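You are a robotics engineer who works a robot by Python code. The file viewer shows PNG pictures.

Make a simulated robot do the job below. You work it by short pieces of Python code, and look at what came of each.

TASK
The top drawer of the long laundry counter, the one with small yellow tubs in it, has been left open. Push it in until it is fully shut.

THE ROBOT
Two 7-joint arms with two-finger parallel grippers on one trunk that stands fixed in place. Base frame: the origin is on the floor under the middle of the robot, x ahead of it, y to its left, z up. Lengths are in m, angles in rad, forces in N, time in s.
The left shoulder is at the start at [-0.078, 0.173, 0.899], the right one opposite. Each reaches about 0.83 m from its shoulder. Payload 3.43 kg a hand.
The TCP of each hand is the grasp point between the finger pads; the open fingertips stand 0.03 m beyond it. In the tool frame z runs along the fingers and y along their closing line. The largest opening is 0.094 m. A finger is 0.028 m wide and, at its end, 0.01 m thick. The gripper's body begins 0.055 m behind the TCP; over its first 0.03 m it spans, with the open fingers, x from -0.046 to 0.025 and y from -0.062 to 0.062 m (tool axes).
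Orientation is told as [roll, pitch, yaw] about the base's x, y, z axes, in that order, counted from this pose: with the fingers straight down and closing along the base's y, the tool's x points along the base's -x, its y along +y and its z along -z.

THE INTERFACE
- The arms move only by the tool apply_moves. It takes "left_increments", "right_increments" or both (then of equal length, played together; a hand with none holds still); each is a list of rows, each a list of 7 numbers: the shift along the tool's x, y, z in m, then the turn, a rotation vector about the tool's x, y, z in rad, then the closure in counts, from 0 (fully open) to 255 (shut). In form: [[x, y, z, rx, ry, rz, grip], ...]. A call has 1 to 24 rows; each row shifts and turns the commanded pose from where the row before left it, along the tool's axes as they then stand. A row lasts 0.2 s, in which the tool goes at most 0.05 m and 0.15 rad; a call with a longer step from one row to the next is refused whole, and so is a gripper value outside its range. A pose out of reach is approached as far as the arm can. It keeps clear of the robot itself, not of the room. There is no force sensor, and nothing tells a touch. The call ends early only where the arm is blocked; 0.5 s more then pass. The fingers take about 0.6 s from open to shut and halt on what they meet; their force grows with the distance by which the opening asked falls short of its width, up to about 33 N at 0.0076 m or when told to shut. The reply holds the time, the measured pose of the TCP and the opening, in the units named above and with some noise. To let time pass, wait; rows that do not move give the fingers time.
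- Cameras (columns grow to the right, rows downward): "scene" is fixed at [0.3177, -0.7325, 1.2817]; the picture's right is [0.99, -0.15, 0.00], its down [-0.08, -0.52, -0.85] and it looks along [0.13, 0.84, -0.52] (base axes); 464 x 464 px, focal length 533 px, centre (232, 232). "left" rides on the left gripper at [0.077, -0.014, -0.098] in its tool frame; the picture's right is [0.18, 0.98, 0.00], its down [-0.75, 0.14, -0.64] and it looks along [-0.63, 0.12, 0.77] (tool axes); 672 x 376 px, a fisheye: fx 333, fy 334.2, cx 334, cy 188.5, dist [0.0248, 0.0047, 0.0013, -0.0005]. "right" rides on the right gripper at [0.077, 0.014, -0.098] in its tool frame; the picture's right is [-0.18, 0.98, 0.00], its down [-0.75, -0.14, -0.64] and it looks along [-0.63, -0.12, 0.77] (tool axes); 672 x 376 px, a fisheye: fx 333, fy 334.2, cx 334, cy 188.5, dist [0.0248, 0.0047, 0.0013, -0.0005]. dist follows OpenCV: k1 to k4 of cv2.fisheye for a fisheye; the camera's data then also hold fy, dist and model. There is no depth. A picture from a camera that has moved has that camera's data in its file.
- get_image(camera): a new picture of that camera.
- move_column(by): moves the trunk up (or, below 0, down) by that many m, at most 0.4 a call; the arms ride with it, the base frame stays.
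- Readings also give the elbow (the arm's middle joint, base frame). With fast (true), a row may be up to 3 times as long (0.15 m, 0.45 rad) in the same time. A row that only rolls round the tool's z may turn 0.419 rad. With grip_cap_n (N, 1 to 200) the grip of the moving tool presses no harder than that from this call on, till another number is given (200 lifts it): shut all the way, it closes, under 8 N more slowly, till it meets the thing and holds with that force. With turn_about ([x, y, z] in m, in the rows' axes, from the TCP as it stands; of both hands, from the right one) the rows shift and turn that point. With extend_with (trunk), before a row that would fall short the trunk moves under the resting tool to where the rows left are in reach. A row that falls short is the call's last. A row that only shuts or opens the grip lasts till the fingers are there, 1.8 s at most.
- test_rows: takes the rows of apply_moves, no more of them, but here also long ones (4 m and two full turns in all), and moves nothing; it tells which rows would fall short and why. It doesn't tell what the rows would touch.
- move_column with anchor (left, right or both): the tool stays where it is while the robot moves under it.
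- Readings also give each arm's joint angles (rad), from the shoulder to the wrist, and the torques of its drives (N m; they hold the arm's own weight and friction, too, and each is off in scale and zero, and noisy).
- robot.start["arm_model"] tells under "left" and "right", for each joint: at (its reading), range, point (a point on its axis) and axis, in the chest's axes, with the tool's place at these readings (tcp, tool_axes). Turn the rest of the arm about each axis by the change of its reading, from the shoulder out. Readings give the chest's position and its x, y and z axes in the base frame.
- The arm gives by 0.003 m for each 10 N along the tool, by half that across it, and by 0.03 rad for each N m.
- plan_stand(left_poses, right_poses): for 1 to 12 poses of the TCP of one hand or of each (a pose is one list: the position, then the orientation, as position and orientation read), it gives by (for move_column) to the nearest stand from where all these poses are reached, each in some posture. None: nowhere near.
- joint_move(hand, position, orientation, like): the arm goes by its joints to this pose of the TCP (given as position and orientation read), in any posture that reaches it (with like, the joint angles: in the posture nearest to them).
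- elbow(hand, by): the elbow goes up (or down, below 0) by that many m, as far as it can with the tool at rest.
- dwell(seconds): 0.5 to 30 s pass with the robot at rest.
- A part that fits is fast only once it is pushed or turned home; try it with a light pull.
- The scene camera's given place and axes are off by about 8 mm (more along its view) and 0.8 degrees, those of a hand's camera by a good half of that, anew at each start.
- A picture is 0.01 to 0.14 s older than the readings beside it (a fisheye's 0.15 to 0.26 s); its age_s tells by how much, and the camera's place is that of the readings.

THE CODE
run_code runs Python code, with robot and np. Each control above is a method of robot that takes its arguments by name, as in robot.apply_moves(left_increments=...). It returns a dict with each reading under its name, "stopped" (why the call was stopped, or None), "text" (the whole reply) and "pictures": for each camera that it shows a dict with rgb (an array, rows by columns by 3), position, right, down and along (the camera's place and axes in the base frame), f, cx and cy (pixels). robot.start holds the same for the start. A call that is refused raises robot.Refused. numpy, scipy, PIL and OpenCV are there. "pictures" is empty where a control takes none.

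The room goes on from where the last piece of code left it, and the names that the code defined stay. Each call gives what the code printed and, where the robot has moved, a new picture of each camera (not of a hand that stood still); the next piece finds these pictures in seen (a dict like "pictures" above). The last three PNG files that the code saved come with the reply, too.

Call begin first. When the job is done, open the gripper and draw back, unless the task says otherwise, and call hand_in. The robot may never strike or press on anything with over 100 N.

Request:
begin()

```text
The code runs in /workdir/runs/start0.
t: 0.0
left_position: [0.4262, 0.0551, 0.9438]
left_orientation: [-0.001, 0.0, -0.001]
left_finger_gap: 0.0942
left_joint angles: [-0.52, 0.572, -0.091, 1.028, -0.347, 1.517, 0.426]
left_joint torques: [-6.12, -14.28, 0.83, -5.1, 0.06, -0.06, -0.07]
left_elbow: [0.1487, 0.1667, 1.1305]
right_position: [0.4021, -0.2951, 0.9389]
right_orientation: [0.001, -0.001, 0.0]
right_finger_gap: 0.0937
right_joint angles: [-0.127, 0.309, -0.188, 1.192, -0.279, 1.433, -0.072]
right_joint torques: [-5.22, -11.22, 1.1, -6.16, 0.22, 0.26, 0.04]
right_elbow: [0.104, -0.2658, 1.1499]
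trunk travel left (down, up): [-0.175, 0.16]
chest position: [-0.1086, 0.0, 0.9065]
chest axes: [[0.9816, -0.0002, -0.1909], [0.0002, 1.0, 0.0], [0.1909, 0.0, 0.9816]]
at 0 s; pictures: scene, right, left
```

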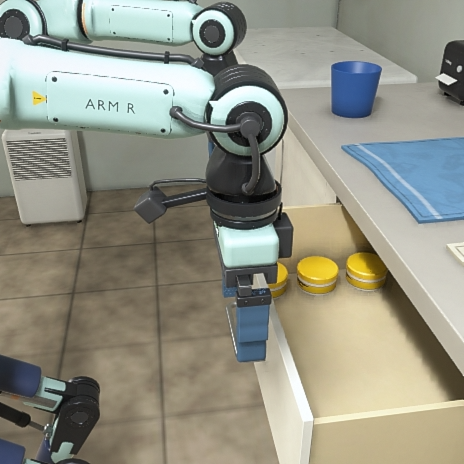

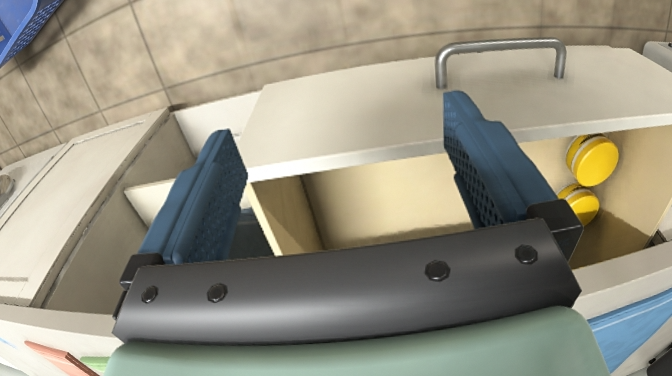

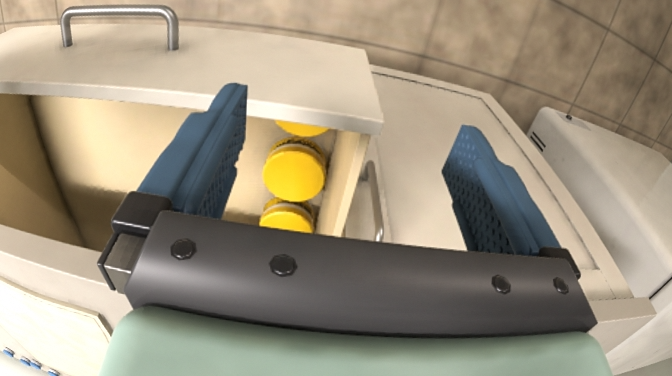

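```python
import cv2
from PIL import Image
S=robot.start
print(S.keys())
for k,p in S['pictures'].items():
    print(k,{a:b for a,b in p.items() if a!='rgb'})
    Image.fromarray(p['rgb']).resize((p['rgb'].shape[1]*2,p['rgb'].shape[0]*2),Image.LANCZOS).save(f's_{k}.png')
print(S['arm_model'])
```

```text
dict_keys(['stopped', 'text', 't', 'left_position', 'left_orientation', 'left_finger_gap', 'left_joint angles', 'left_joint torques', 'left_elbow', 'right_position', 'right_orientation', 'right_finger_gap', 'right_joint angles', 'right_joint torques', 'right_elbow', 'trunk travel left (down, up)', 'chest position', 'chest axes', 'pictures', 'arm_model'])
scene {'position': array([ 0.3177, -0.7325,  1.2817]), 'right': array([ 0.9883, -0.1528,  0.    ]), 'down': array([-0.0802, -0.5187, -0.8512]), 'along': array([ 0.13  ,  0.8412, -0.5249]), 'f': 532.8, 'cx': 232.0, 'cy': 232.0, 'age_s': 0.131}
right {'position': array([ 0.3263, -0.2809,  1.0374]), 'right': array([1.848e-01, 9.828e-01, 3.000e-04]), 'down': array([ 0.754 , -0.1421,  0.6413]), 'along': array([ 0.6303, -0.1183, -0.7674]), 'f': 333.0, 'cx': 334.0, 'cy': 188.5, 'fy': 334.2, 'dist': array([ 0.0248,  0.0047,  0.0013, -0.0005]), 'model': 'fisheye', 'age_s': 0.206}
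left {'position': array([0.35  , 0.0401, 1.0402]), 'right': array([-1.843e-01,  9.829e-01, -7.000e-04]), 'down': array([0.7527, 0.1417, 0.643 ]), 'along': array([ 0.632 ,  0.118 , -0.7659]), 'f': 333.0, 'cx': 334.0, 'cy': 188.5, 'fy': 334.2, 'dist': array([ 0.0248,  0.0047,  0.0013, -0.0005]), 'model': 'fisheye', 'age_s': 0.226}
{'left': {'at': [-0.52081, 0.57177, -0.09076, 1.02817, -0.34784, 1.51739, 0.42499], 'range': [[-2.25147, 2.25147], [-1.46608, 2.05949], [-2.56563, 2.56563], [0.03491, 2.56563], [-2.86234, 2.86234], [-2.00713, 2.00713], [-3.00197, 3.00197]], 'point': [[0.03, 0.1192, -0.1485], [0.03, 0.1734, 0.0], [0.0754, 0.1769, 0.0853], [0.2087, 0.1671, 0.2706], [0.2948, 0.1381, 0.3161], [0.4776, 0.0548, 0.3407], [0.491, 0.0548, 0.272]], 'axis': [[0.0, 0.3429, 0.9394], [0.4975, 0.8149, -0.2974], [-0.4694, -0.0355, -0.8823], [0.4294, 0.8639, -0.2632], [-0.9031, 0.4119, -0.1213], [0.4049, 0.911, 0.0788], [-0.191, 0.0, 0.9816]], 'slides': [False, False, False, False, False, False, False], 'tcp': [0.5168, 0.0548, 0.1395], 'tool_axes': [[-0.9816, 0.0002, -0.191], [0.0002, 1.0, 0.0001], [0.191, 0.0, -0.9816]]}, 'right': {'at': [-0.12758, 0.30962, -0.18867, 1.19171, -0.27908, 1.43257, -0.07103], 'range': [[-2.25147, 2.25147], [-1.46608, 2.05949], [-2.56563, 2.56563], [0.03491, 2.56563], [-2.86234, 2.86234], [-2.00713, 2.00713], [-3.00197, 3.00197]], 'point': [[0.03, -0.1192, -0.1485], [0.03, -0.1734, 0.0], [0.0592, -0.2015, 0.0878], [0.1612, -0.2656, 0.282], [0.2536, -0.2824, 0.321], [0.4551, -0.2966, 0.3318], [0.4685, -0.2966, 0.2631]], 'axis': [[0.0, 0.3429, -0.9394], [-0.1273, 0.9317, 0.3401], [0.3023, -0.2901, 0.908], [0.0521, 0.9562, 0.2882], [0.9961, -0.0704, 0.0535], [0.0698, 0.9975, 0.0136], [0.191, 0.0, -0.9816]], 'slides': [False, False, False, False, False,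 False, False], 'tcp': [0.4943, -0.2966, 0.1306], 'tool_axes': [[-0.9816, 0.0001, -0.191], [0.0001, 1.0, 0.0], [0.191, 0.0, -0.9816]]}}
at 0 s; pictures: s_scene.png, s_right.png, s_left.png
```

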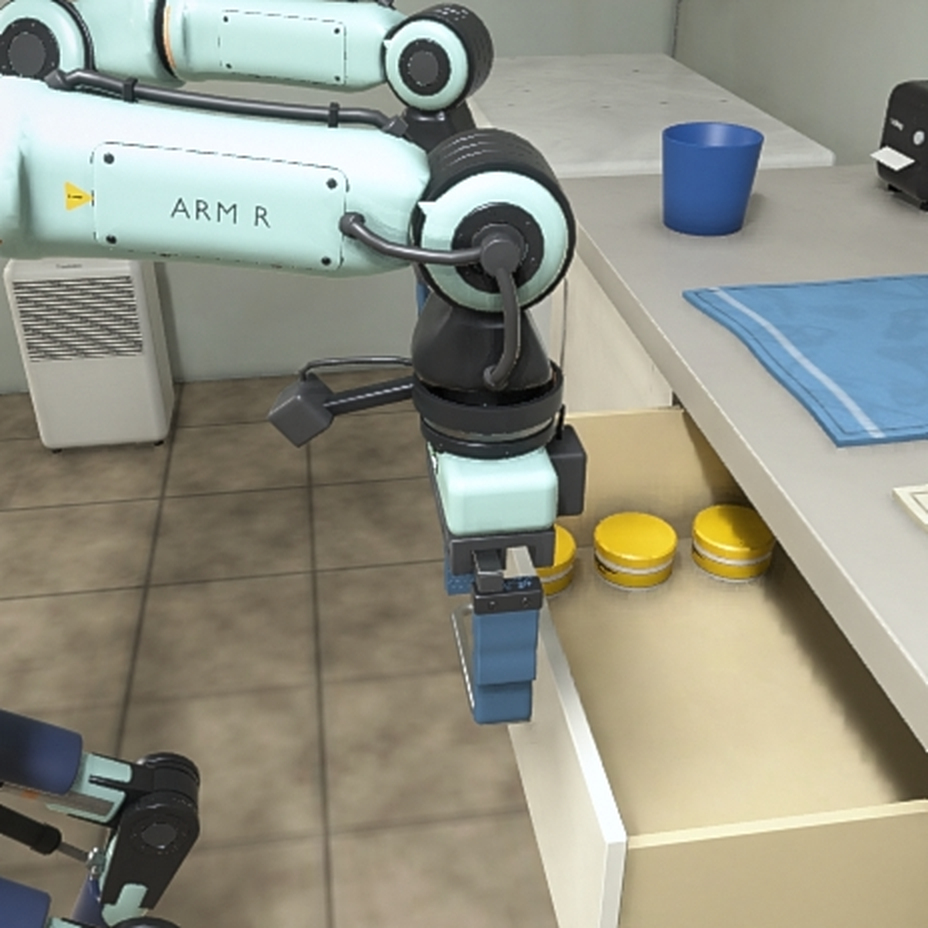

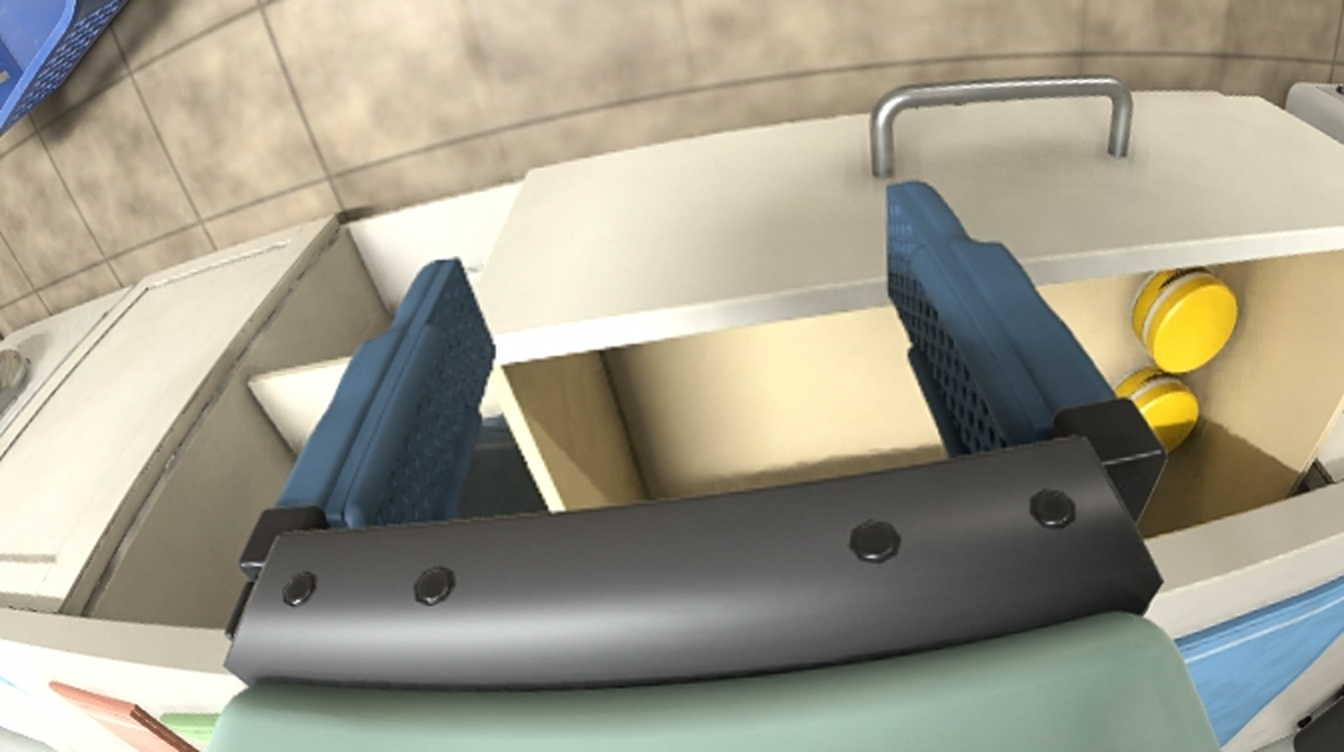

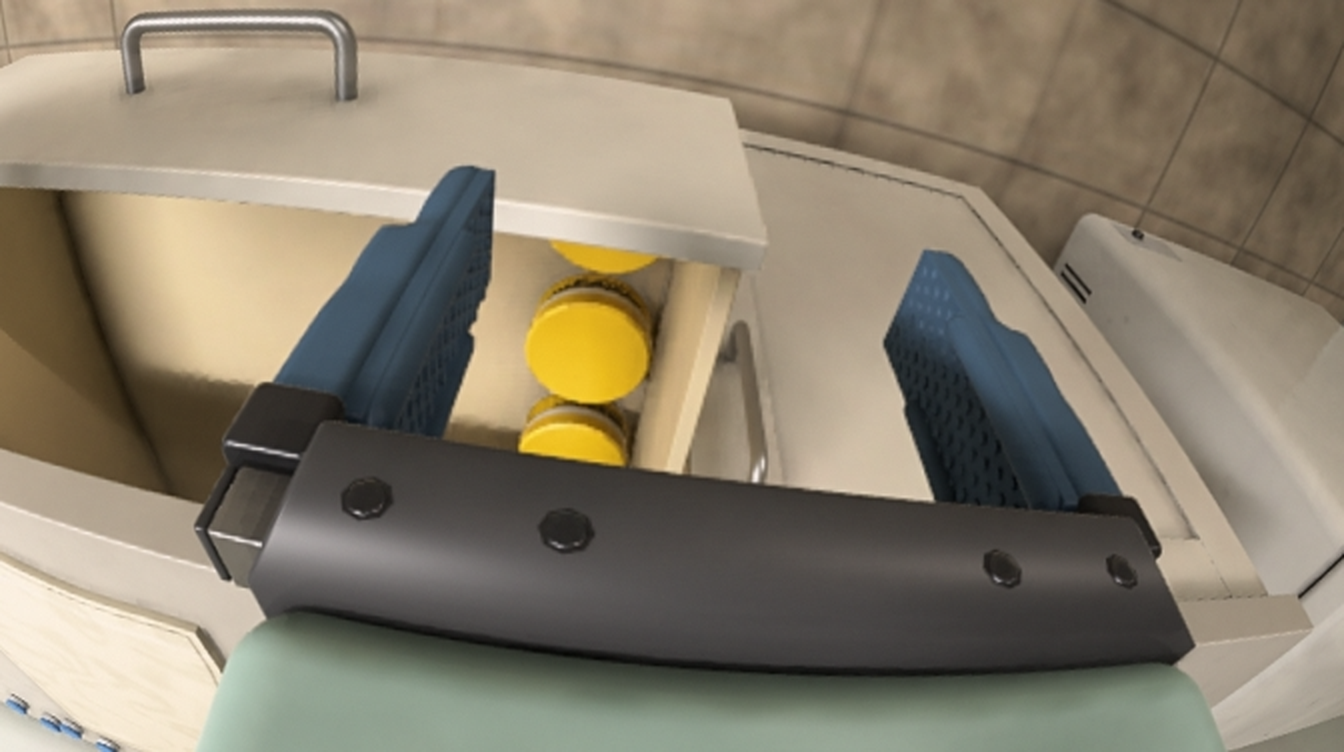

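```python
def ray(p,u,v):
    if p.get('model')=='fisheye':
        K=np.array([[p['f'],0,p['cx']],[0,p['fy'],p['cy']],[0,0,1.]])
        xd=(u-p['cx'])/p['f']; yd=(v-p['cy'])/p['fy']
        td=np.hypot(xd,yd); k=p['dist']; t=td
        for _ in range(20):
            f=t*(1+k[0]*t**2+k[1]*t**4+k[2]*t**6+k[3]*t**8)-td
            df=1+3*k[0]*t**2+5*k[1]*t**4+7*k[2]*t**6+9*k[3]*t**8
            t-=f/df
        s=np.sin(t)/max(td,1e-9); d=np.array([xd*s,yd*s,np.cos(t)])
    else:
        d=np.array([(u-p['cx'])/p['f'],(v-p['cy'])/p['f'],1.])
    w=d[0]*np.array(p['right'])+d[1]*np.array(p['down'])+d[2]*np.array(p['along'])
    return np.array(p['position']),w/np.linalg.norm(w)
def proj(p,X):
    d=np.array(X)-p['position']; x,y,z=d@p['right'],d@p['down'],d@p['along']
    if p.get('model')=='fisheye':
        r=np.hypot(x,y); t=np.arctan2(r,z); k=p['dist']
        td=t*(1+k[0]*t**2+k[1]*t**4+k[2]*t**6+k[3]*t**8)
        return np.array([p['cx']+p['f']*td*x/r,p['cy']+p['fy']*td*y/r])
    return np.array([p['cx']+p['f']*x/z,p['cy']+p['f']*y/z])
def tri(rs):
    A=np.zeros((3,3));b=np.zeros(3)
    for o,d in rs:
        M=np.eye(3)-np.outer(d,d);A+=M;b+=M@o
    X=np.linalg.solve(A,b)
    return X.round(4),[round(float(np.linalg.norm(np.cross(X-o,d))),4) for o,d in rs]
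def onp(r,ax,val):
    o,d=r; return (o+d*(val-o[ax])/d[ax]).round(4)
P=S['pictures']
R=lambda u,v:ray(P['right'],u/2,v/2); L=lambda u,v:ray(P['left'],u/2,v/2); C=lambda u,v:ray(P['scene'],u/2,v/2)
print('handle base A',tri([R(882,176),L(134,92)]))
print('handle base B',tri([R(1118,155),L(346,98)]))
print('handle bend A',tri([R(888,100),L(135,25)]))
print('handle bend B',tri([R(1116,86),L(340,22)]))
print('corner top back -y',tri([R(497,365),C(626,838)]))
print('corner top front -y',tri([R(497,335),C(607,841)]))
print('tub2',tri([R(1192,325),L(588,348),C(636,535)]))
for z in (0.8,0.82,0.84,0.86):
    print(z,'L corner',onp(L(765,243),2,z),onp(L(762,270),2,z),'R',onp(R(497,335),2,z),onp(R(497,365),2,z),onp(R(1344,228),2,z))
for z in (0.86,0.88,0.9):
    print(z,'counter edge',onp(C(580,225),2,z),onp(C(928,725),2,z),onp(L(0,505),2,z),onp(L(190,560),2,z),onp(R(1160,580),2,z),onp(R(0,640),2,z))
```

```text
handle base A (array([ 0.4483, -0.2081,  0.768 ]), [0.0029, 0.0029])
handle base B (array([ 0.4479, -0.0858,  0.7687]), [0.0031, 0.0031])
handle bend A (array([ 0.4147, -0.2033,  0.7655]), [0.0026, 0.0026])
handle bend B (array([ 0.4143, -0.0895,  0.7656]), [0.003, 0.003])
corner top back -y (array([ 0.4645, -0.3796,  0.8325]), [0.0095, 0.0095])
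corner top front -y (array([ 0.455 , -0.3768,  0.8273]), [0.0086, 0.0086])
tub2 (array([0.5999, 0.0371, 0.7196]), [0.0085, 0.0009, 0.0093])
0.8 L corner [0.4707 0.103  0.8   ] [0.4834 0.1051 0.8   ] R [ 0.4829 -0.3887  0.8   ] [ 0.4994 -0.3946  0.8   ] [0.4854 0.069  0.8   ]
0.82 L corner [0.4606 0.0978 0.82  ] [0.4723 0.0997 0.82  ] R [ 0.4697 -0.3796  0.82  ] [ 0.4848 -0.3851  0.82  ] [0.472  0.0395 0.82  ]
0.84 L corner [0.4506 0.0925 0.84  ] [0.4612 0.0943 0.84  ] R [ 0.4565 -0.3705  0.84  ] [ 0.4702 -0.3755  0.84  ] [0.4586 0.0101 0.84  ]
0.86 L corner [0.4405 0.0873 0.86  ] [0.4501 0.0889 0.86  ] R [ 0.4433 -0.3614  0.86  ] [ 0.4556 -0.3659  0.86  ] [ 0.4452 -0.0194  0.86  ]
0.86 counter edge [0.6404 0.4555 0.86  ] [ 0.6286 -0.3601  0.86  ] [ 0.6992 -0.369   0.86  ] [ 0.6937 -0.1898  0.86  ] [ 0.695  -0.0314  0.86  ] [ 0.717  -1.1399  0.86  ]
0.88 counter edge [0.6251 0.3992 0.88  ] [ 0.6139 -0.3778  0.88  ] [ 0.6604 -0.3236  0.88  ] [ 0.6556 -0.1643  0.88  ] [ 0.6534 -0.0595  0.88  ] [ 0.673 -1.043  0.88 ]
0.9 counter edge [0.6098 0.3428 0.9   ] [ 0.5991 -0.3954  0.9   ] [ 0.6217 -0.2782  0.9   ] [ 0.6174 -0.1387  0.9   ] [ 0.6118 -0.0876  0.9   ] [ 0.6289 -0.9462  0.9   ]
at 0 s; pictures: none, as the robot has not moved
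```

```python
from scipy.spatial.transform import Rotation as Rot, Slerp
R0=np.diag([-1.,1,-1])
def RM(o): return Rot.from_euler('xyz',o).as_matrix()@R0
cmd={h:[np.array(S[h+'_position']),RM(S[h+'_orientation'])] for h in('left','right')}
grip={'left':0,'right':0}
last=S
def mkrows(p0,Ra,p1,Rb,g,step=0.02,astep=0.08):
    rv=Rot.from_matrix(Ra.T@Rb).as_rotvec()
    n=int(max(1,np.ceil(np.linalg.norm(p1-p0)/step-1e-6),np.ceil(np.linalg.norm(rv)/astep-1e-6)))
    rows=[];Rc=Ra.copy()
    for i in range(n):
        rows.append([*map(float,Rc.T@((p1-p0)/n)),*map(float,rv/n),g]); Rc=Rc@Rot.from_rotvec(rv/n).as_matrix()
    return rows
def show(r,h):
    print('t',r['t'],'stopped',r['stopped'],'pos',r[h+'_position'],'ori',r[h+'_orientation'],'gap',r[h+'_finger_gap'])
    print('  q',r[h+'_joint angles'],'tau',r[h+'_joint torques'],'elbow',r[h+'_elbow'],'chest',r['chest position'])
def go(h,p,o,g=None,step=0.02,astep=0.08,**kw):
    global last
    if g is not None: grip[h]=g
    p=np.array(p,float);Rb=RM(o)
    rows=mkrows(*cmd[h],p,Rb,grip[h],step,astep)
    for i in range(0,len(rows),24):
        r=robot.apply_moves(**{h+'_increments':rows[i:i+24]},**kw); last=r
        if r['stopped']:
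            print(r['text']); cmd[h]=[np.array(r[h+'_position']),RM(r[h+'_orientation'])]; return r
    cmd[h]=[p,Rb]; show(r,h); return r
def test(h,wps):
    p,Ra=cmd[h];rows=[]
    for q,o in wps:
        q=np.array(q,float);Rb=RM(o);rows+=mkrows(p,Ra,q,Rb,0,0.06,0.25);p,Ra=q,Rb
    print(len(rows),robot.test_rows(**{h+'_increments':rows})['text'])
def big(p,name,s=2):
    Image.fromarray(p['rgb']).resize((p['rgb'].shape[1]*s,p['rgb'].shape[0]*s),Image.LANCZOS).save(name)
for pt in(-0.9,-1.1,-1.3):
    test('right',[([0.33,-0.2,0.93],[0,-0.7,0]),([0.33,-0.147,0.79],[0,pt,0]),([0.65,-0.147,0.79],[0,pt,0])])
```

```text
12 every row is in reach
12 right hand would fall short: row 6 (row 6: joint 4 at its end (1 is at the shoulder); short by 0.051 m and 0.14 rad; another posture of the arm reaches the last pose; with extend_with the robot looks for a place from which the rows are in reach)
12 right hand would fall short: row 5, 6, 7, 8, 9, 10, 11, 12 (row 5: joint 4 at its end (1 is at the shoulder); short by 0.025 m and 0.105 rad; another posture of the arm reaches the last pose; with extend_with the robot looks for a place from which the rows are in reach)
at 0 s; pictures: scene
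```

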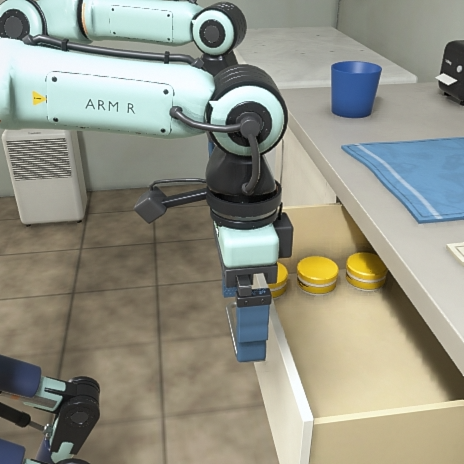

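```python
r=go('right',[0.34,-0.2,0.93],[0,-0.6,0])
V1=r['pictures']
for k in V1: big(V1[k],f'v_{k}.png')
```

```text
t 2.1 stopped None pos [0.3413, -0.1996, 0.9299] ori [-0.003, -0.594, -0.004] gap 0.0937
  q [-0.251, -0.178, -0.012, 2.119, -0.812, 0.597, 0.642] tau [-3.33, -5.23, 2.06, -6.02, 0.01, -0.29, 0.03] elbow [-0.0445, -0.2921, 1.1978] chest [-0.1086, 0.0, 0.9065]
at 2 s; pictures: scene, right
```

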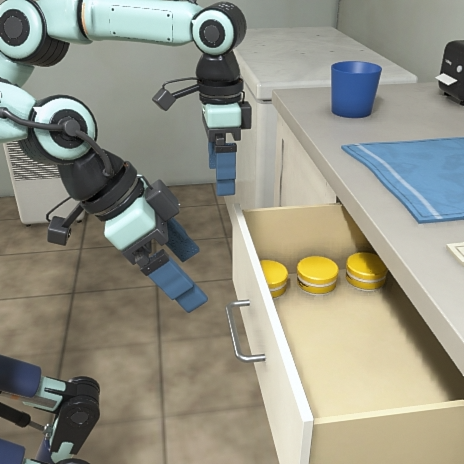

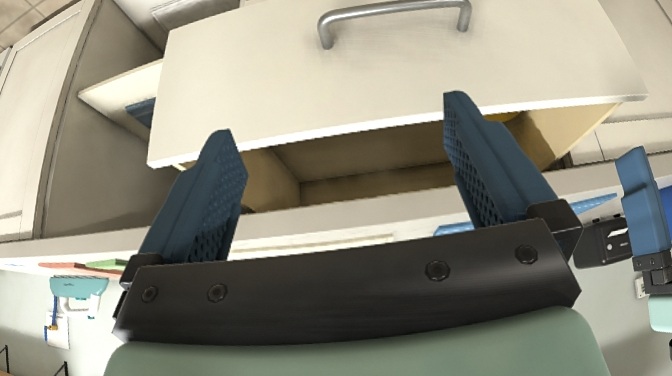

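```python
big(V1['scene'],'a.png',3); big(V1['right'],'b.png',2)
Image.fromarray(V1['right']['rgb'][60:260,470:672]).resize((202*5,200*5),Image.LANCZOS).save('c.png')
```

```text
Traceback (most recent call last):
  File "code5", line 2, in <module>
    big(V1['scene'],'a.png',3); big(V1['right'],'b.png',2)
        ~~^^^^^^^^^
KeyError: 'scene'
at 2 s; pictures: none, as the robot has not moved
```

```python
print(V1.keys(),seen.keys())
V1=dict(seen)
big(V1['scene'],'a.png',3); big(V1['right'],'b.png',2)
Image.fromarray(V1['right']['rgb'][60:260,470:672]).resize((202*5,200*5),Image.LANCZOS).save('c.png')
```

```text
dict_keys([]) dict_keys(['scene', 'right', 'left'])
at 2 s; pictures: a.png, b.png, c.png
```

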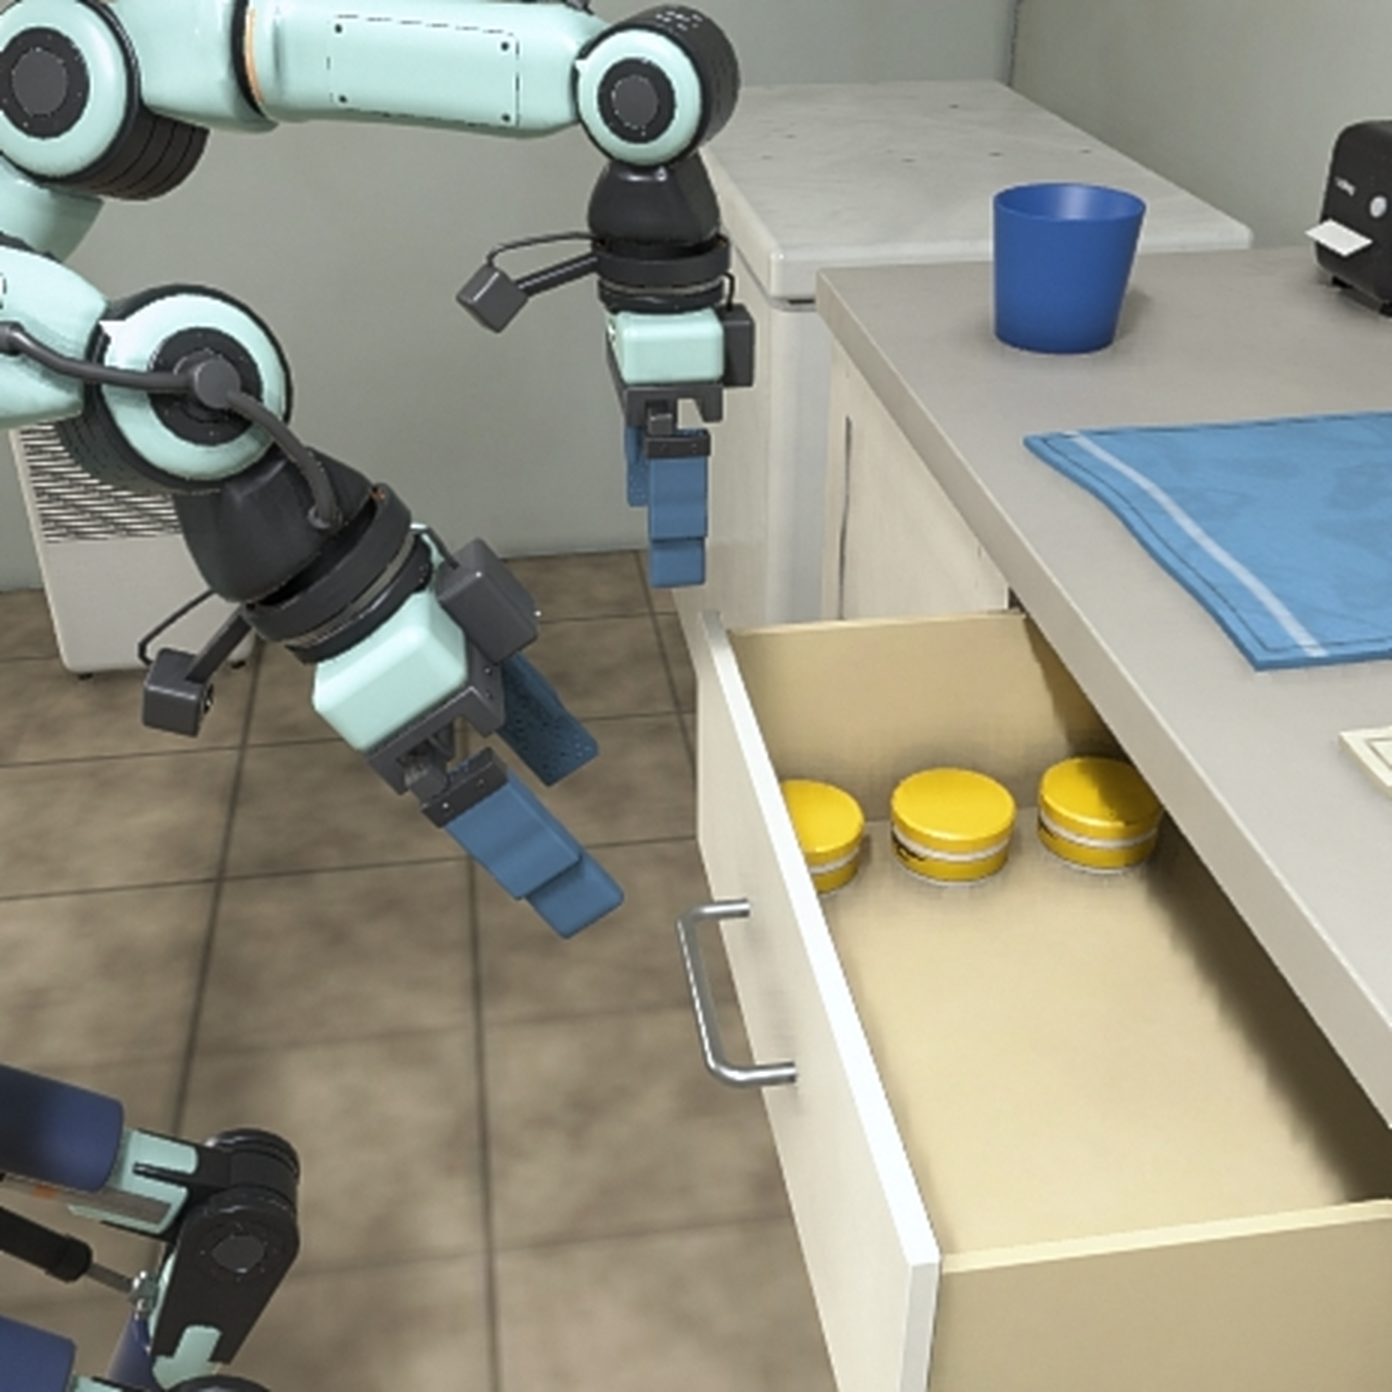

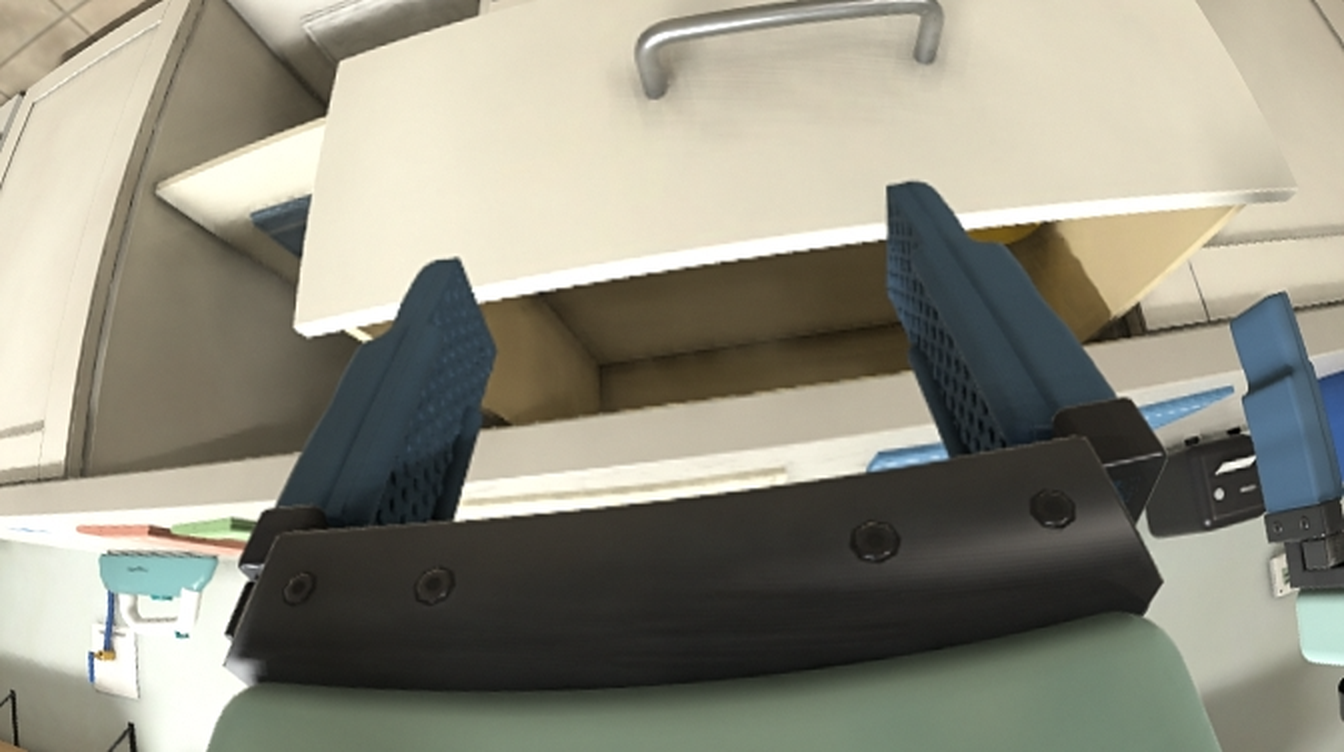

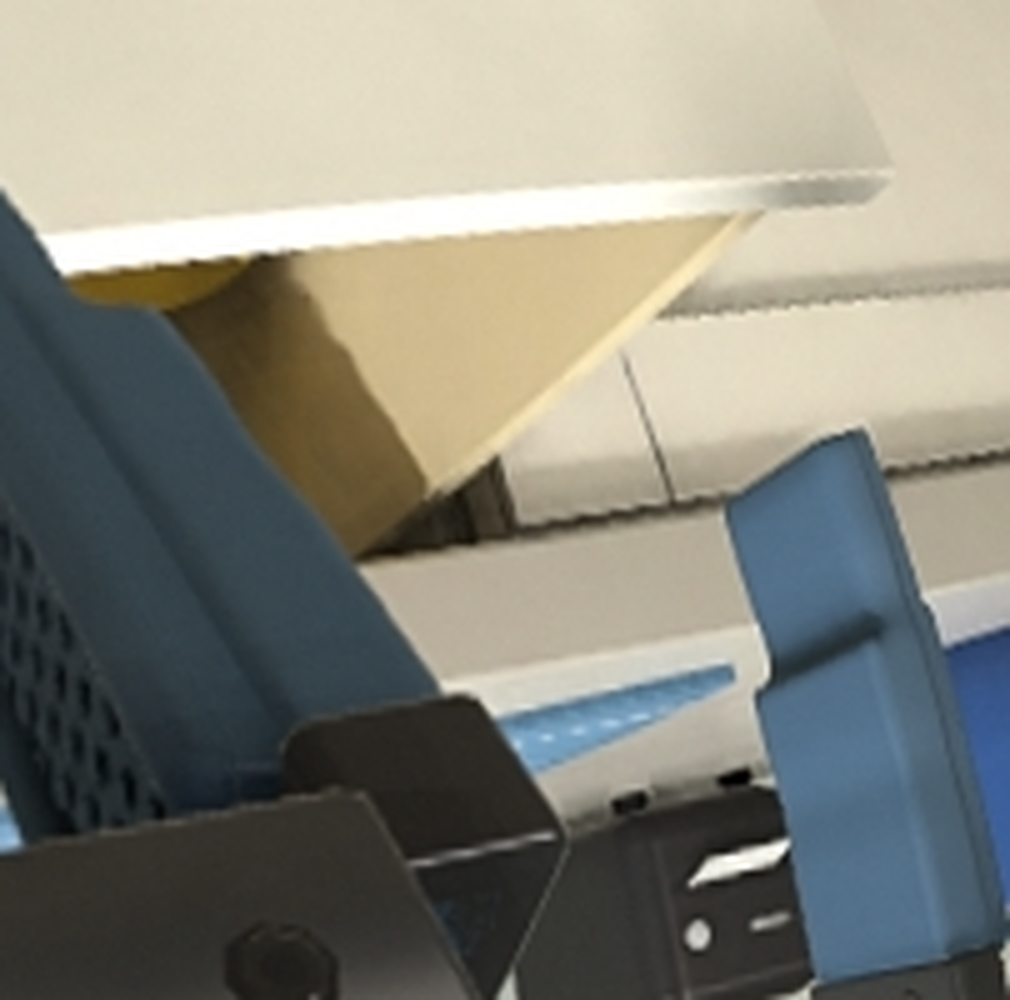

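```python
R1=lambda u,v:ray(V1['right'],u/2,v/2); C1=lambda u,v:ray(V1['scene'],u/3,v/3)
print('handle A',tri([R(882,176),L(134,92),R1(655,96),C1(795,1073)]))
print('handle B',tri([R(1118,155),L(346,98),R1(925,62),C1(748,908)]))
print('top front +y',tri([L(765,243),R1(1296,190),C1(702,613)]))
print('top front -y',tri([R1(294,323),C1(911,1265)]))
print('bottom front -y',tri([R1(339,61),R(527,170)]))
print('door edge top',tri([R1(1146,331),C1(1008,588)]))
print('shelf corner',tri([R1(156,190),R(248,380)]))
print('door R top',tri([R1(65,478),R(62,612)]))
print('towel corner',tri([R1(1233,389),C1(1025,440)]))
def line_x(rs):
    # edges parallel to y: intersect in xz
    A=[];b=[]
    for o,d in rs:
        n=np.array([d[2],-d[0]]);n/=np.linalg.norm(n);A.append(n);b.append(n@o[[0,2]])
    x=np.linalg.lstsq(np.array(A),np.array(b),rcond=None)[0];return x.round(4),(np.array(A)@x-b).round(4)
print('counter lower edge',line_x([R1(700,400),R1(200,462),R1(1200,324),L(100,472),R(1200,520),R(100,617),C1(1300,1000),C1(900,430)]))
print('counter upper edge',line_x([R1(700,450),R1(200,508),R1(1200,374),L(100,532),R(1200,568),C1(1392,1010),C1(830,275)]))
```

```text
handle A (array([ 0.4494, -0.2112,  0.764 ]), [0.0052, 0.0026, 0.0099, 0.0129])
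handle B (array([ 0.449 , -0.0885,  0.7642]), [0.0059, 0.0029, 0.0107, 0.0148])
top front +y (array([0.4492, 0.0875, 0.8431]), [0.0042, 0.012, 0.014])
top front -y (array([ 0.4481, -0.3898,  0.8449]), [0.008, 0.008])
bottom front -y (array([ 0.4498, -0.3821,  0.6922]), [0.0019, 0.0019])
door edge top (array([0.6277, 0.0819, 0.8515]), [0.0173, 0.0173])
shelf corner (array([ 0.6765, -0.8524,  0.5061]), [0.0035, 0.0035])
door R top (array([ 0.6245, -0.8558,  0.8649]), [0.0021, 0.0021])
towel corner (array([0.6634, 0.176 , 0.9007]), [0.0138, 0.0138])
counter lower edge (array([0.6081, 0.872 ]), array([ 0.0003, -0.0021, -0.0005, -0.0018,  0.0022,  0.0029,  0.0007,
       -0.0019]))
counter upper edge (array([0.6129, 0.9028]), array([-0.0014,  0.0032,  0.0011, -0.0014, -0.0031,  0.0023, -0.0003]))
at 2 s; pictures: none, as the robot has not moved
```

```python
test('right',[([0.38,-0.147,0.805],[0,-0.9,0]),([0.43,-0.147,0.805],[0,-0.9,0]),([0.55,-0.147,0.805],[0,-1.2,0]),([0.62,-0.147,0.805],[0,-1.2,0])])
r=go('right',[0.36,-0.147,0.86],[0,-0.8,0],g=255)
r=go('right',[0.385,-0.147,0.807],[0,-0.9,0],step=0.015)
```

```text
8 every row is in reach
t 3.7 stopped None pos [0.3588, -0.1484, 0.8601] ori [-0.006, -0.8, 0.008] gap 0.0002
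  q [-0.159, 0.012, 0.12, 2.335, -1.95, 0.459, 1.843] tau [-3.89, -7.23, 1.69, -5.11, -0.21, 0.47, 0.05] elbow [0.019, -0.2732, 1.1928] chest [-0.1086, 0.0, 0.9065]
t 4.9 stopped None pos [0.386, -0.15, 0.8059] ori [0.002, -0.893, 0.0] gap 0.0002
  q [-0.066, 0.213, 0.126, 2.344, -2.522, 0.604, 2.361] tau [-4.24, -8.65, 2.1, -4.52, -0.26, 0.96, 0.08] elbow [0.0754, -0.2669, 1.1656] chest [-0.1085, 0.0, 0.9065]
at 5 s; pictures: scene, right
```

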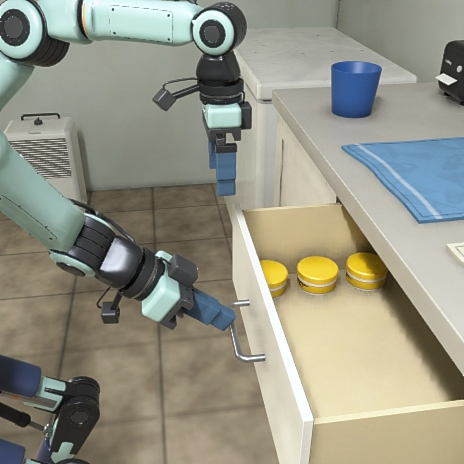

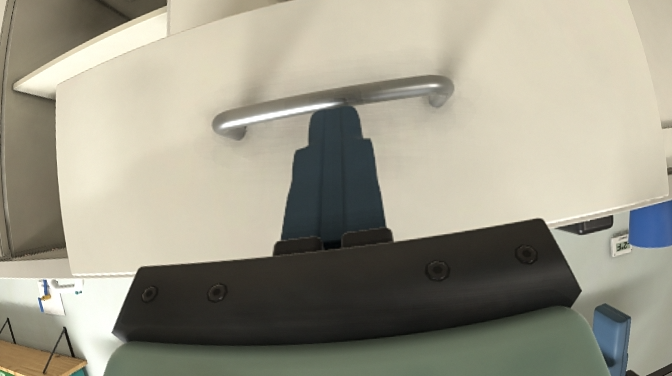

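```python
r=go('right',[0.405,-0.147,0.815],[0,-0.9,0],step=0.008)
r=go('right',[0.43,-0.147,0.815],[0,-0.9,0],step=0.004)
r=go('right',[0.465,-0.147,0.813],[0,-0.97,0],step=0.005)
```

```text
t 5.9 stopped None pos [0.4051, -0.1493, 0.8146] ori [0.001, -0.893, 0.001] gap 0.0002
  q [-0.08, 0.227, 0.115, 2.267, -2.454, 0.555, 2.285] tau [-4.52, -8.82, 2.09, -4.89, -0.21, 0.8, 0.03] elbow [0.0813, -0.2651, 1.1658] chest [-0.1086, 0.0, 0.9065]
t 7.7 stopped None pos [0.4286, -0.1482, 0.8142] ori [0.002, -0.898, -0.006] gap 0.0002
  q [-0.089, 0.278, 0.108, 2.178, -2.409, 0.534, 2.234] tau [-5.95, -10.82, 2.31, -5.88, -0.3, 1.06, -0.02] elbow [0.0929, -0.2621, 1.1524] chest [-0.1086, 0.0, 0.9065]
t 9.7 stopped None pos [0.465, -0.1483, 0.8113] ori [-0.006, -0.966, 0.004] gap 0.0002
  q [-0.045, 0.361, 0.133, 2.077, -2.525, 0.562, 2.297] tau [-5.36, -11.25, 2.71, -5.57, -0.4, 1.22, 0.07] elbow [0.1198, -0.262, 1.1426] chest [-0.1085, 0.0, 0.9065]
at 10 s; pictures: scene, right
```

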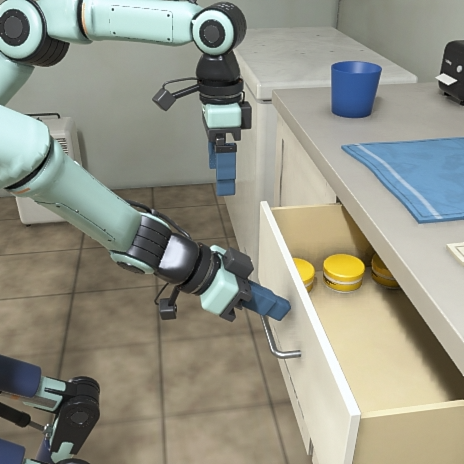

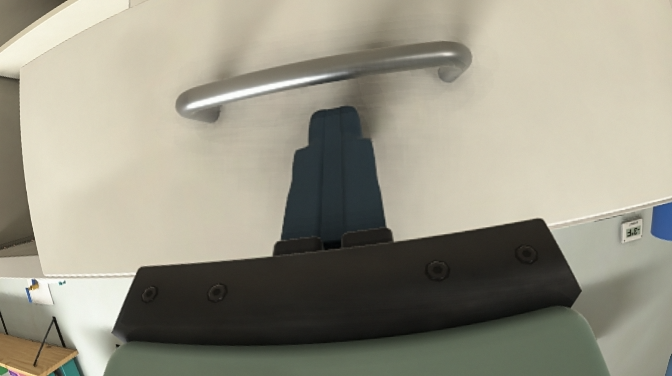

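```python
r=go('right',[0.53,-0.147,0.807],[0,-1.15,0],step=0.006)
r=go('right',[0.572,-0.147,0.805],[0,-1.2,0],step=0.005)
```

```text
t 12.4 stopped None pos [0.5288, -0.1482, 0.8072] ori [-0.006, -1.15, 0.008] gap 0.0002
  q [0.014, 0.539, 0.164, 1.89, -2.791, 0.681, 2.464] tau [-5.53, -12.45, 2.55, -5.2, -0.25, 1.24, 0.08] elbow [0.1612, -0.2583, 1.104] chest [-0.1088, 0.0, 0.9067]
t 14.6 stopped None pos [0.5702, -0.1489, 0.8037] ori [0.001, -1.197, 0.002] gap 0.0002
  q [0.031, 0.641, 0.18, 1.714, -2.826, 0.646, 2.452] tau [-5.72, -13.75, 2.24, -5.75, -0.08, 1.26, 0.03] elbow [0.1837, -0.2538, 1.0796] chest [-0.1087, 0.0001, 0.9067]
at 15 s; pictures: scene, right
```

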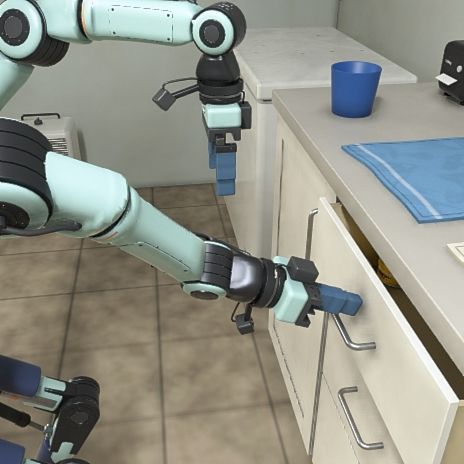

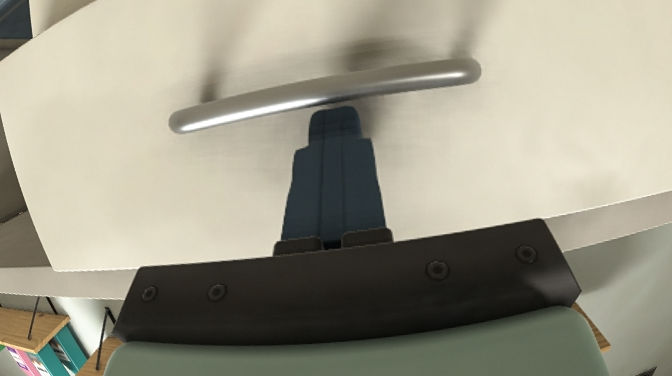

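```python
for x in (0.580,0.586,0.590,0.594,0.598):
    r=go('right',[x,-0.147,0.805],[0,-1.2,0],step=0.002)
    lag=x-r['right_position'][0]; print('   lag',round(lag,4))
    if r['stopped'] or lag>0.0045: break
big(robot.get_image(camera='scene')['pictures']['scene'],'a.png',3)
```

```text
t 15.8 stopped None pos [0.5773, -0.1496, 0.8043] ori [0.002, -1.195, 0.0] gap 0.0002
  q [0.028, 0.656, 0.176, 1.679, -2.815, 0.625, 2.442] tau [-6.59, -14.25, 2.86, -6.26, -0.26, 1.24, 0.01] elbow [0.1839, -0.2543, 1.0718] chest [-0.1087, 0.0001, 0.9067]
   lag 0.0027
t 16.8 stopped None pos [0.5866, -0.1494, 0.8044] ori [0.001, -1.194, -0.001] gap 0.0002
  q [0.023, 0.674, 0.173, 1.637, -2.801, 0.604, 2.426] tau [-8.01, -14.97, 3.18, -6.19, -0.38, 1.21, -0.03] elbow [0.187, -0.2519, 1.0665] chest [-0.1086, 0.0, 0.9067]
   lag -0.0006
t 17.4 stopped None pos [0.5904, -0.1496, 0.8046] ori [0.001, -1.194, -0.001] gap 0.0002
  q [0.021, 0.681, 0.171, 1.623, -2.796, 0.597, 2.421] tau [-8.38, -14.37, 3.41, -6.07, -0.37, 1.05, 0.0] elbow [0.1915, -0.2514, 1.0692] chest [-0.1087, -0.0001, 0.9067]
   lag -0.0004
t 18.1 stopped None pos [0.5943, -0.1497, 0.8056] ori [0.001, -1.194, 0.001] gap 0.0002
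  q [0.019, 0.689, 0.171, 1.604, -2.793, 0.586, 2.414] tau [-7.3, -14.62, 3.39, -6.28, -0.51, 1.08, 0.04] elbow [0.1874, -0.2491, 1.0624] chest [-0.1087, -0.0001, 0.9067]
   lag -0.0003
t 19.0 stopped None pos [0.5992, -0.149, 0.8043] ori [-0.001, -1.196, 0.001] gap 0.0002
  q [0.019, 0.7, 0.171, 1.583, -2.793, 0.578, 2.41] tau [-7.35, -14.02, 2.81, -5.92, -0.28, 0.99, 0.02] elbow [0.1908, -0.2474, 1.0649] chest [-0.1088, 0.0, 0.9067]
   lag -0.0012
at 19 s; pictures: scene, right, a.png
```

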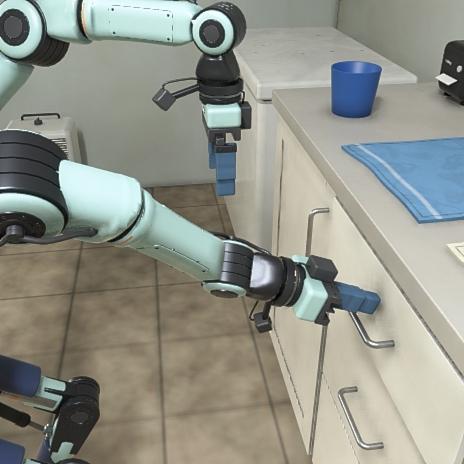

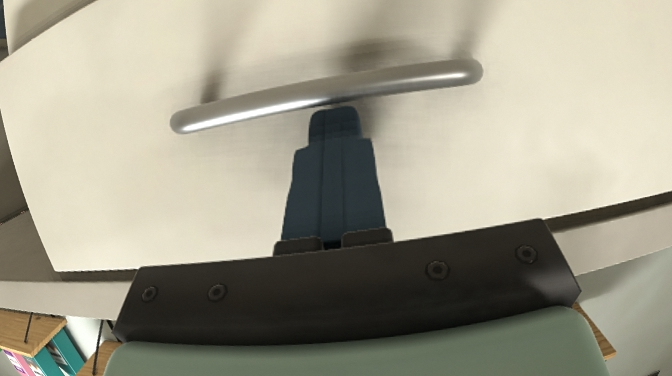

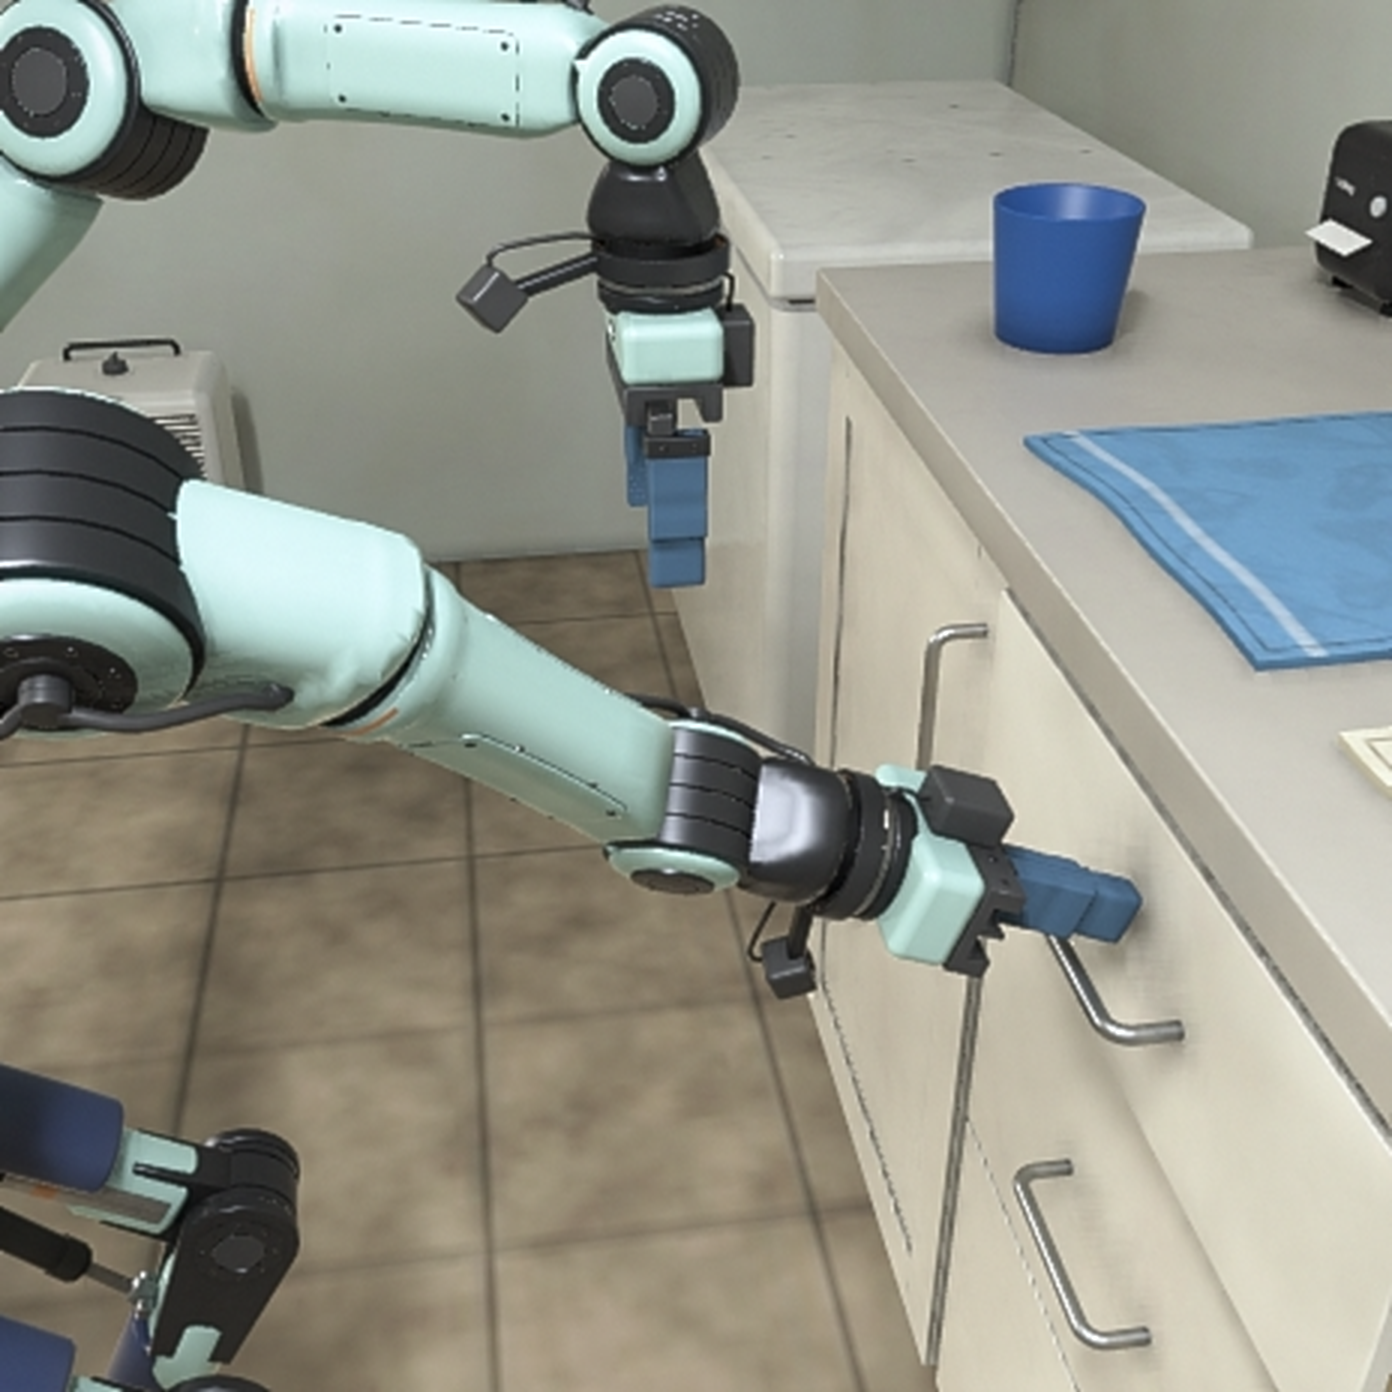

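```python
def gray(p): return cv2.cvtColor(p['rgb'],cv2.COLOR_RGB2GRAY).astype(np.float32)
ref=gray(robot.get_image(camera='scene')['pictures']['scene'])
def hshift():
    g=gray(robot.get_image(camera='scene')['pictures']['scene'])
    up=lambda a:cv2.resize(a,None,fx=8,fy=8,interpolation=cv2.INTER_CUBIC)
    T=up(ref[330:353,360:399]);I=up(g[322:361,348:415])
    m=cv2.matchTemplate(I,T,cv2.TM_CCOEFF_NORMED);_,v,_,l=cv2.minMaxLoc(m)
    return l[0]/8-12,l[1]/8-8,round(v,3)
for x in (0.601,0.604,0.607,0.610):
    r=go('right',[x,-0.147,0.805],[0,-1.2,0],step=0.0015)
    lag=x-r['right_position'][0]; print('   lag',round(lag,4),'handle px',hshift())
    if r['stopped'] or lag>0.004: break
```

```text
t 19.9 stopped None pos [0.6002, -0.1481, 0.8041] ori [0.001, -1.196, 0.001] gap 0.0002
  q [0.019, 0.705, 0.171, 1.569, -2.789, 0.571, 2.405] tau [-6.81, -13.96, 2.53, -5.66, -0.14, 0.98, 0.01] elbow [0.1947, -0.2503, 1.0599] chest [-0.1088, 0.0, 0.9067]
   lag 0.0008 handle px (1.75, -0.125, 0.986)
t 20.6 stopped None pos [0.603, -0.1503, 0.803] ori [0.002, -1.194, -0.001] gap 0.0002
  q [0.017, 0.712, 0.168, 1.555, -2.782, 0.564, 2.4] tau [-8.0, -14.4, 2.84, -5.97, -0.26, 0.91, 0.0] elbow [0.1941, -0.2479, 1.0584] chest [-0.1088, 0.0, 0.9067]
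   lag 0.001 handle px (3.5, -0.375, 0.981)
t 21.2 stopped None pos [0.606, -0.1503, 0.8037] ori [0.002, -1.194, -0.001] gap 0.0002
  q [0.014, 0.717, 0.166, 1.543, -2.777, 0.557, 2.395] tau [-6.78, -14.59, 3.06, -6.07, -0.35, 0.94, 0.09] elbow [0.1944, -0.2496, 1.056] chest [-0.1087, 0.0, 0.9067]
   lag 0.001 handle px (5.0, -0.625, 0.982)
t 21.9 stopped None pos [0.6097, -0.1491, 0.8033] ori [0.001, -1.194, 0.001] gap 0.0002
  q [0.012, 0.726, 0.164, 1.524, -2.772, 0.546, 2.388] tau [-7.06, -14.98, 3.11, -6.28, -0.41, 0.98, 0.05] elbow [0.2003, -0.2495, 1.0553] chest [-0.1087, 0.0, 0.9067]
   lag 0.0003 handle px (7.5, -0.875, 0.986)
at 22 s; pictures: scene, right
```

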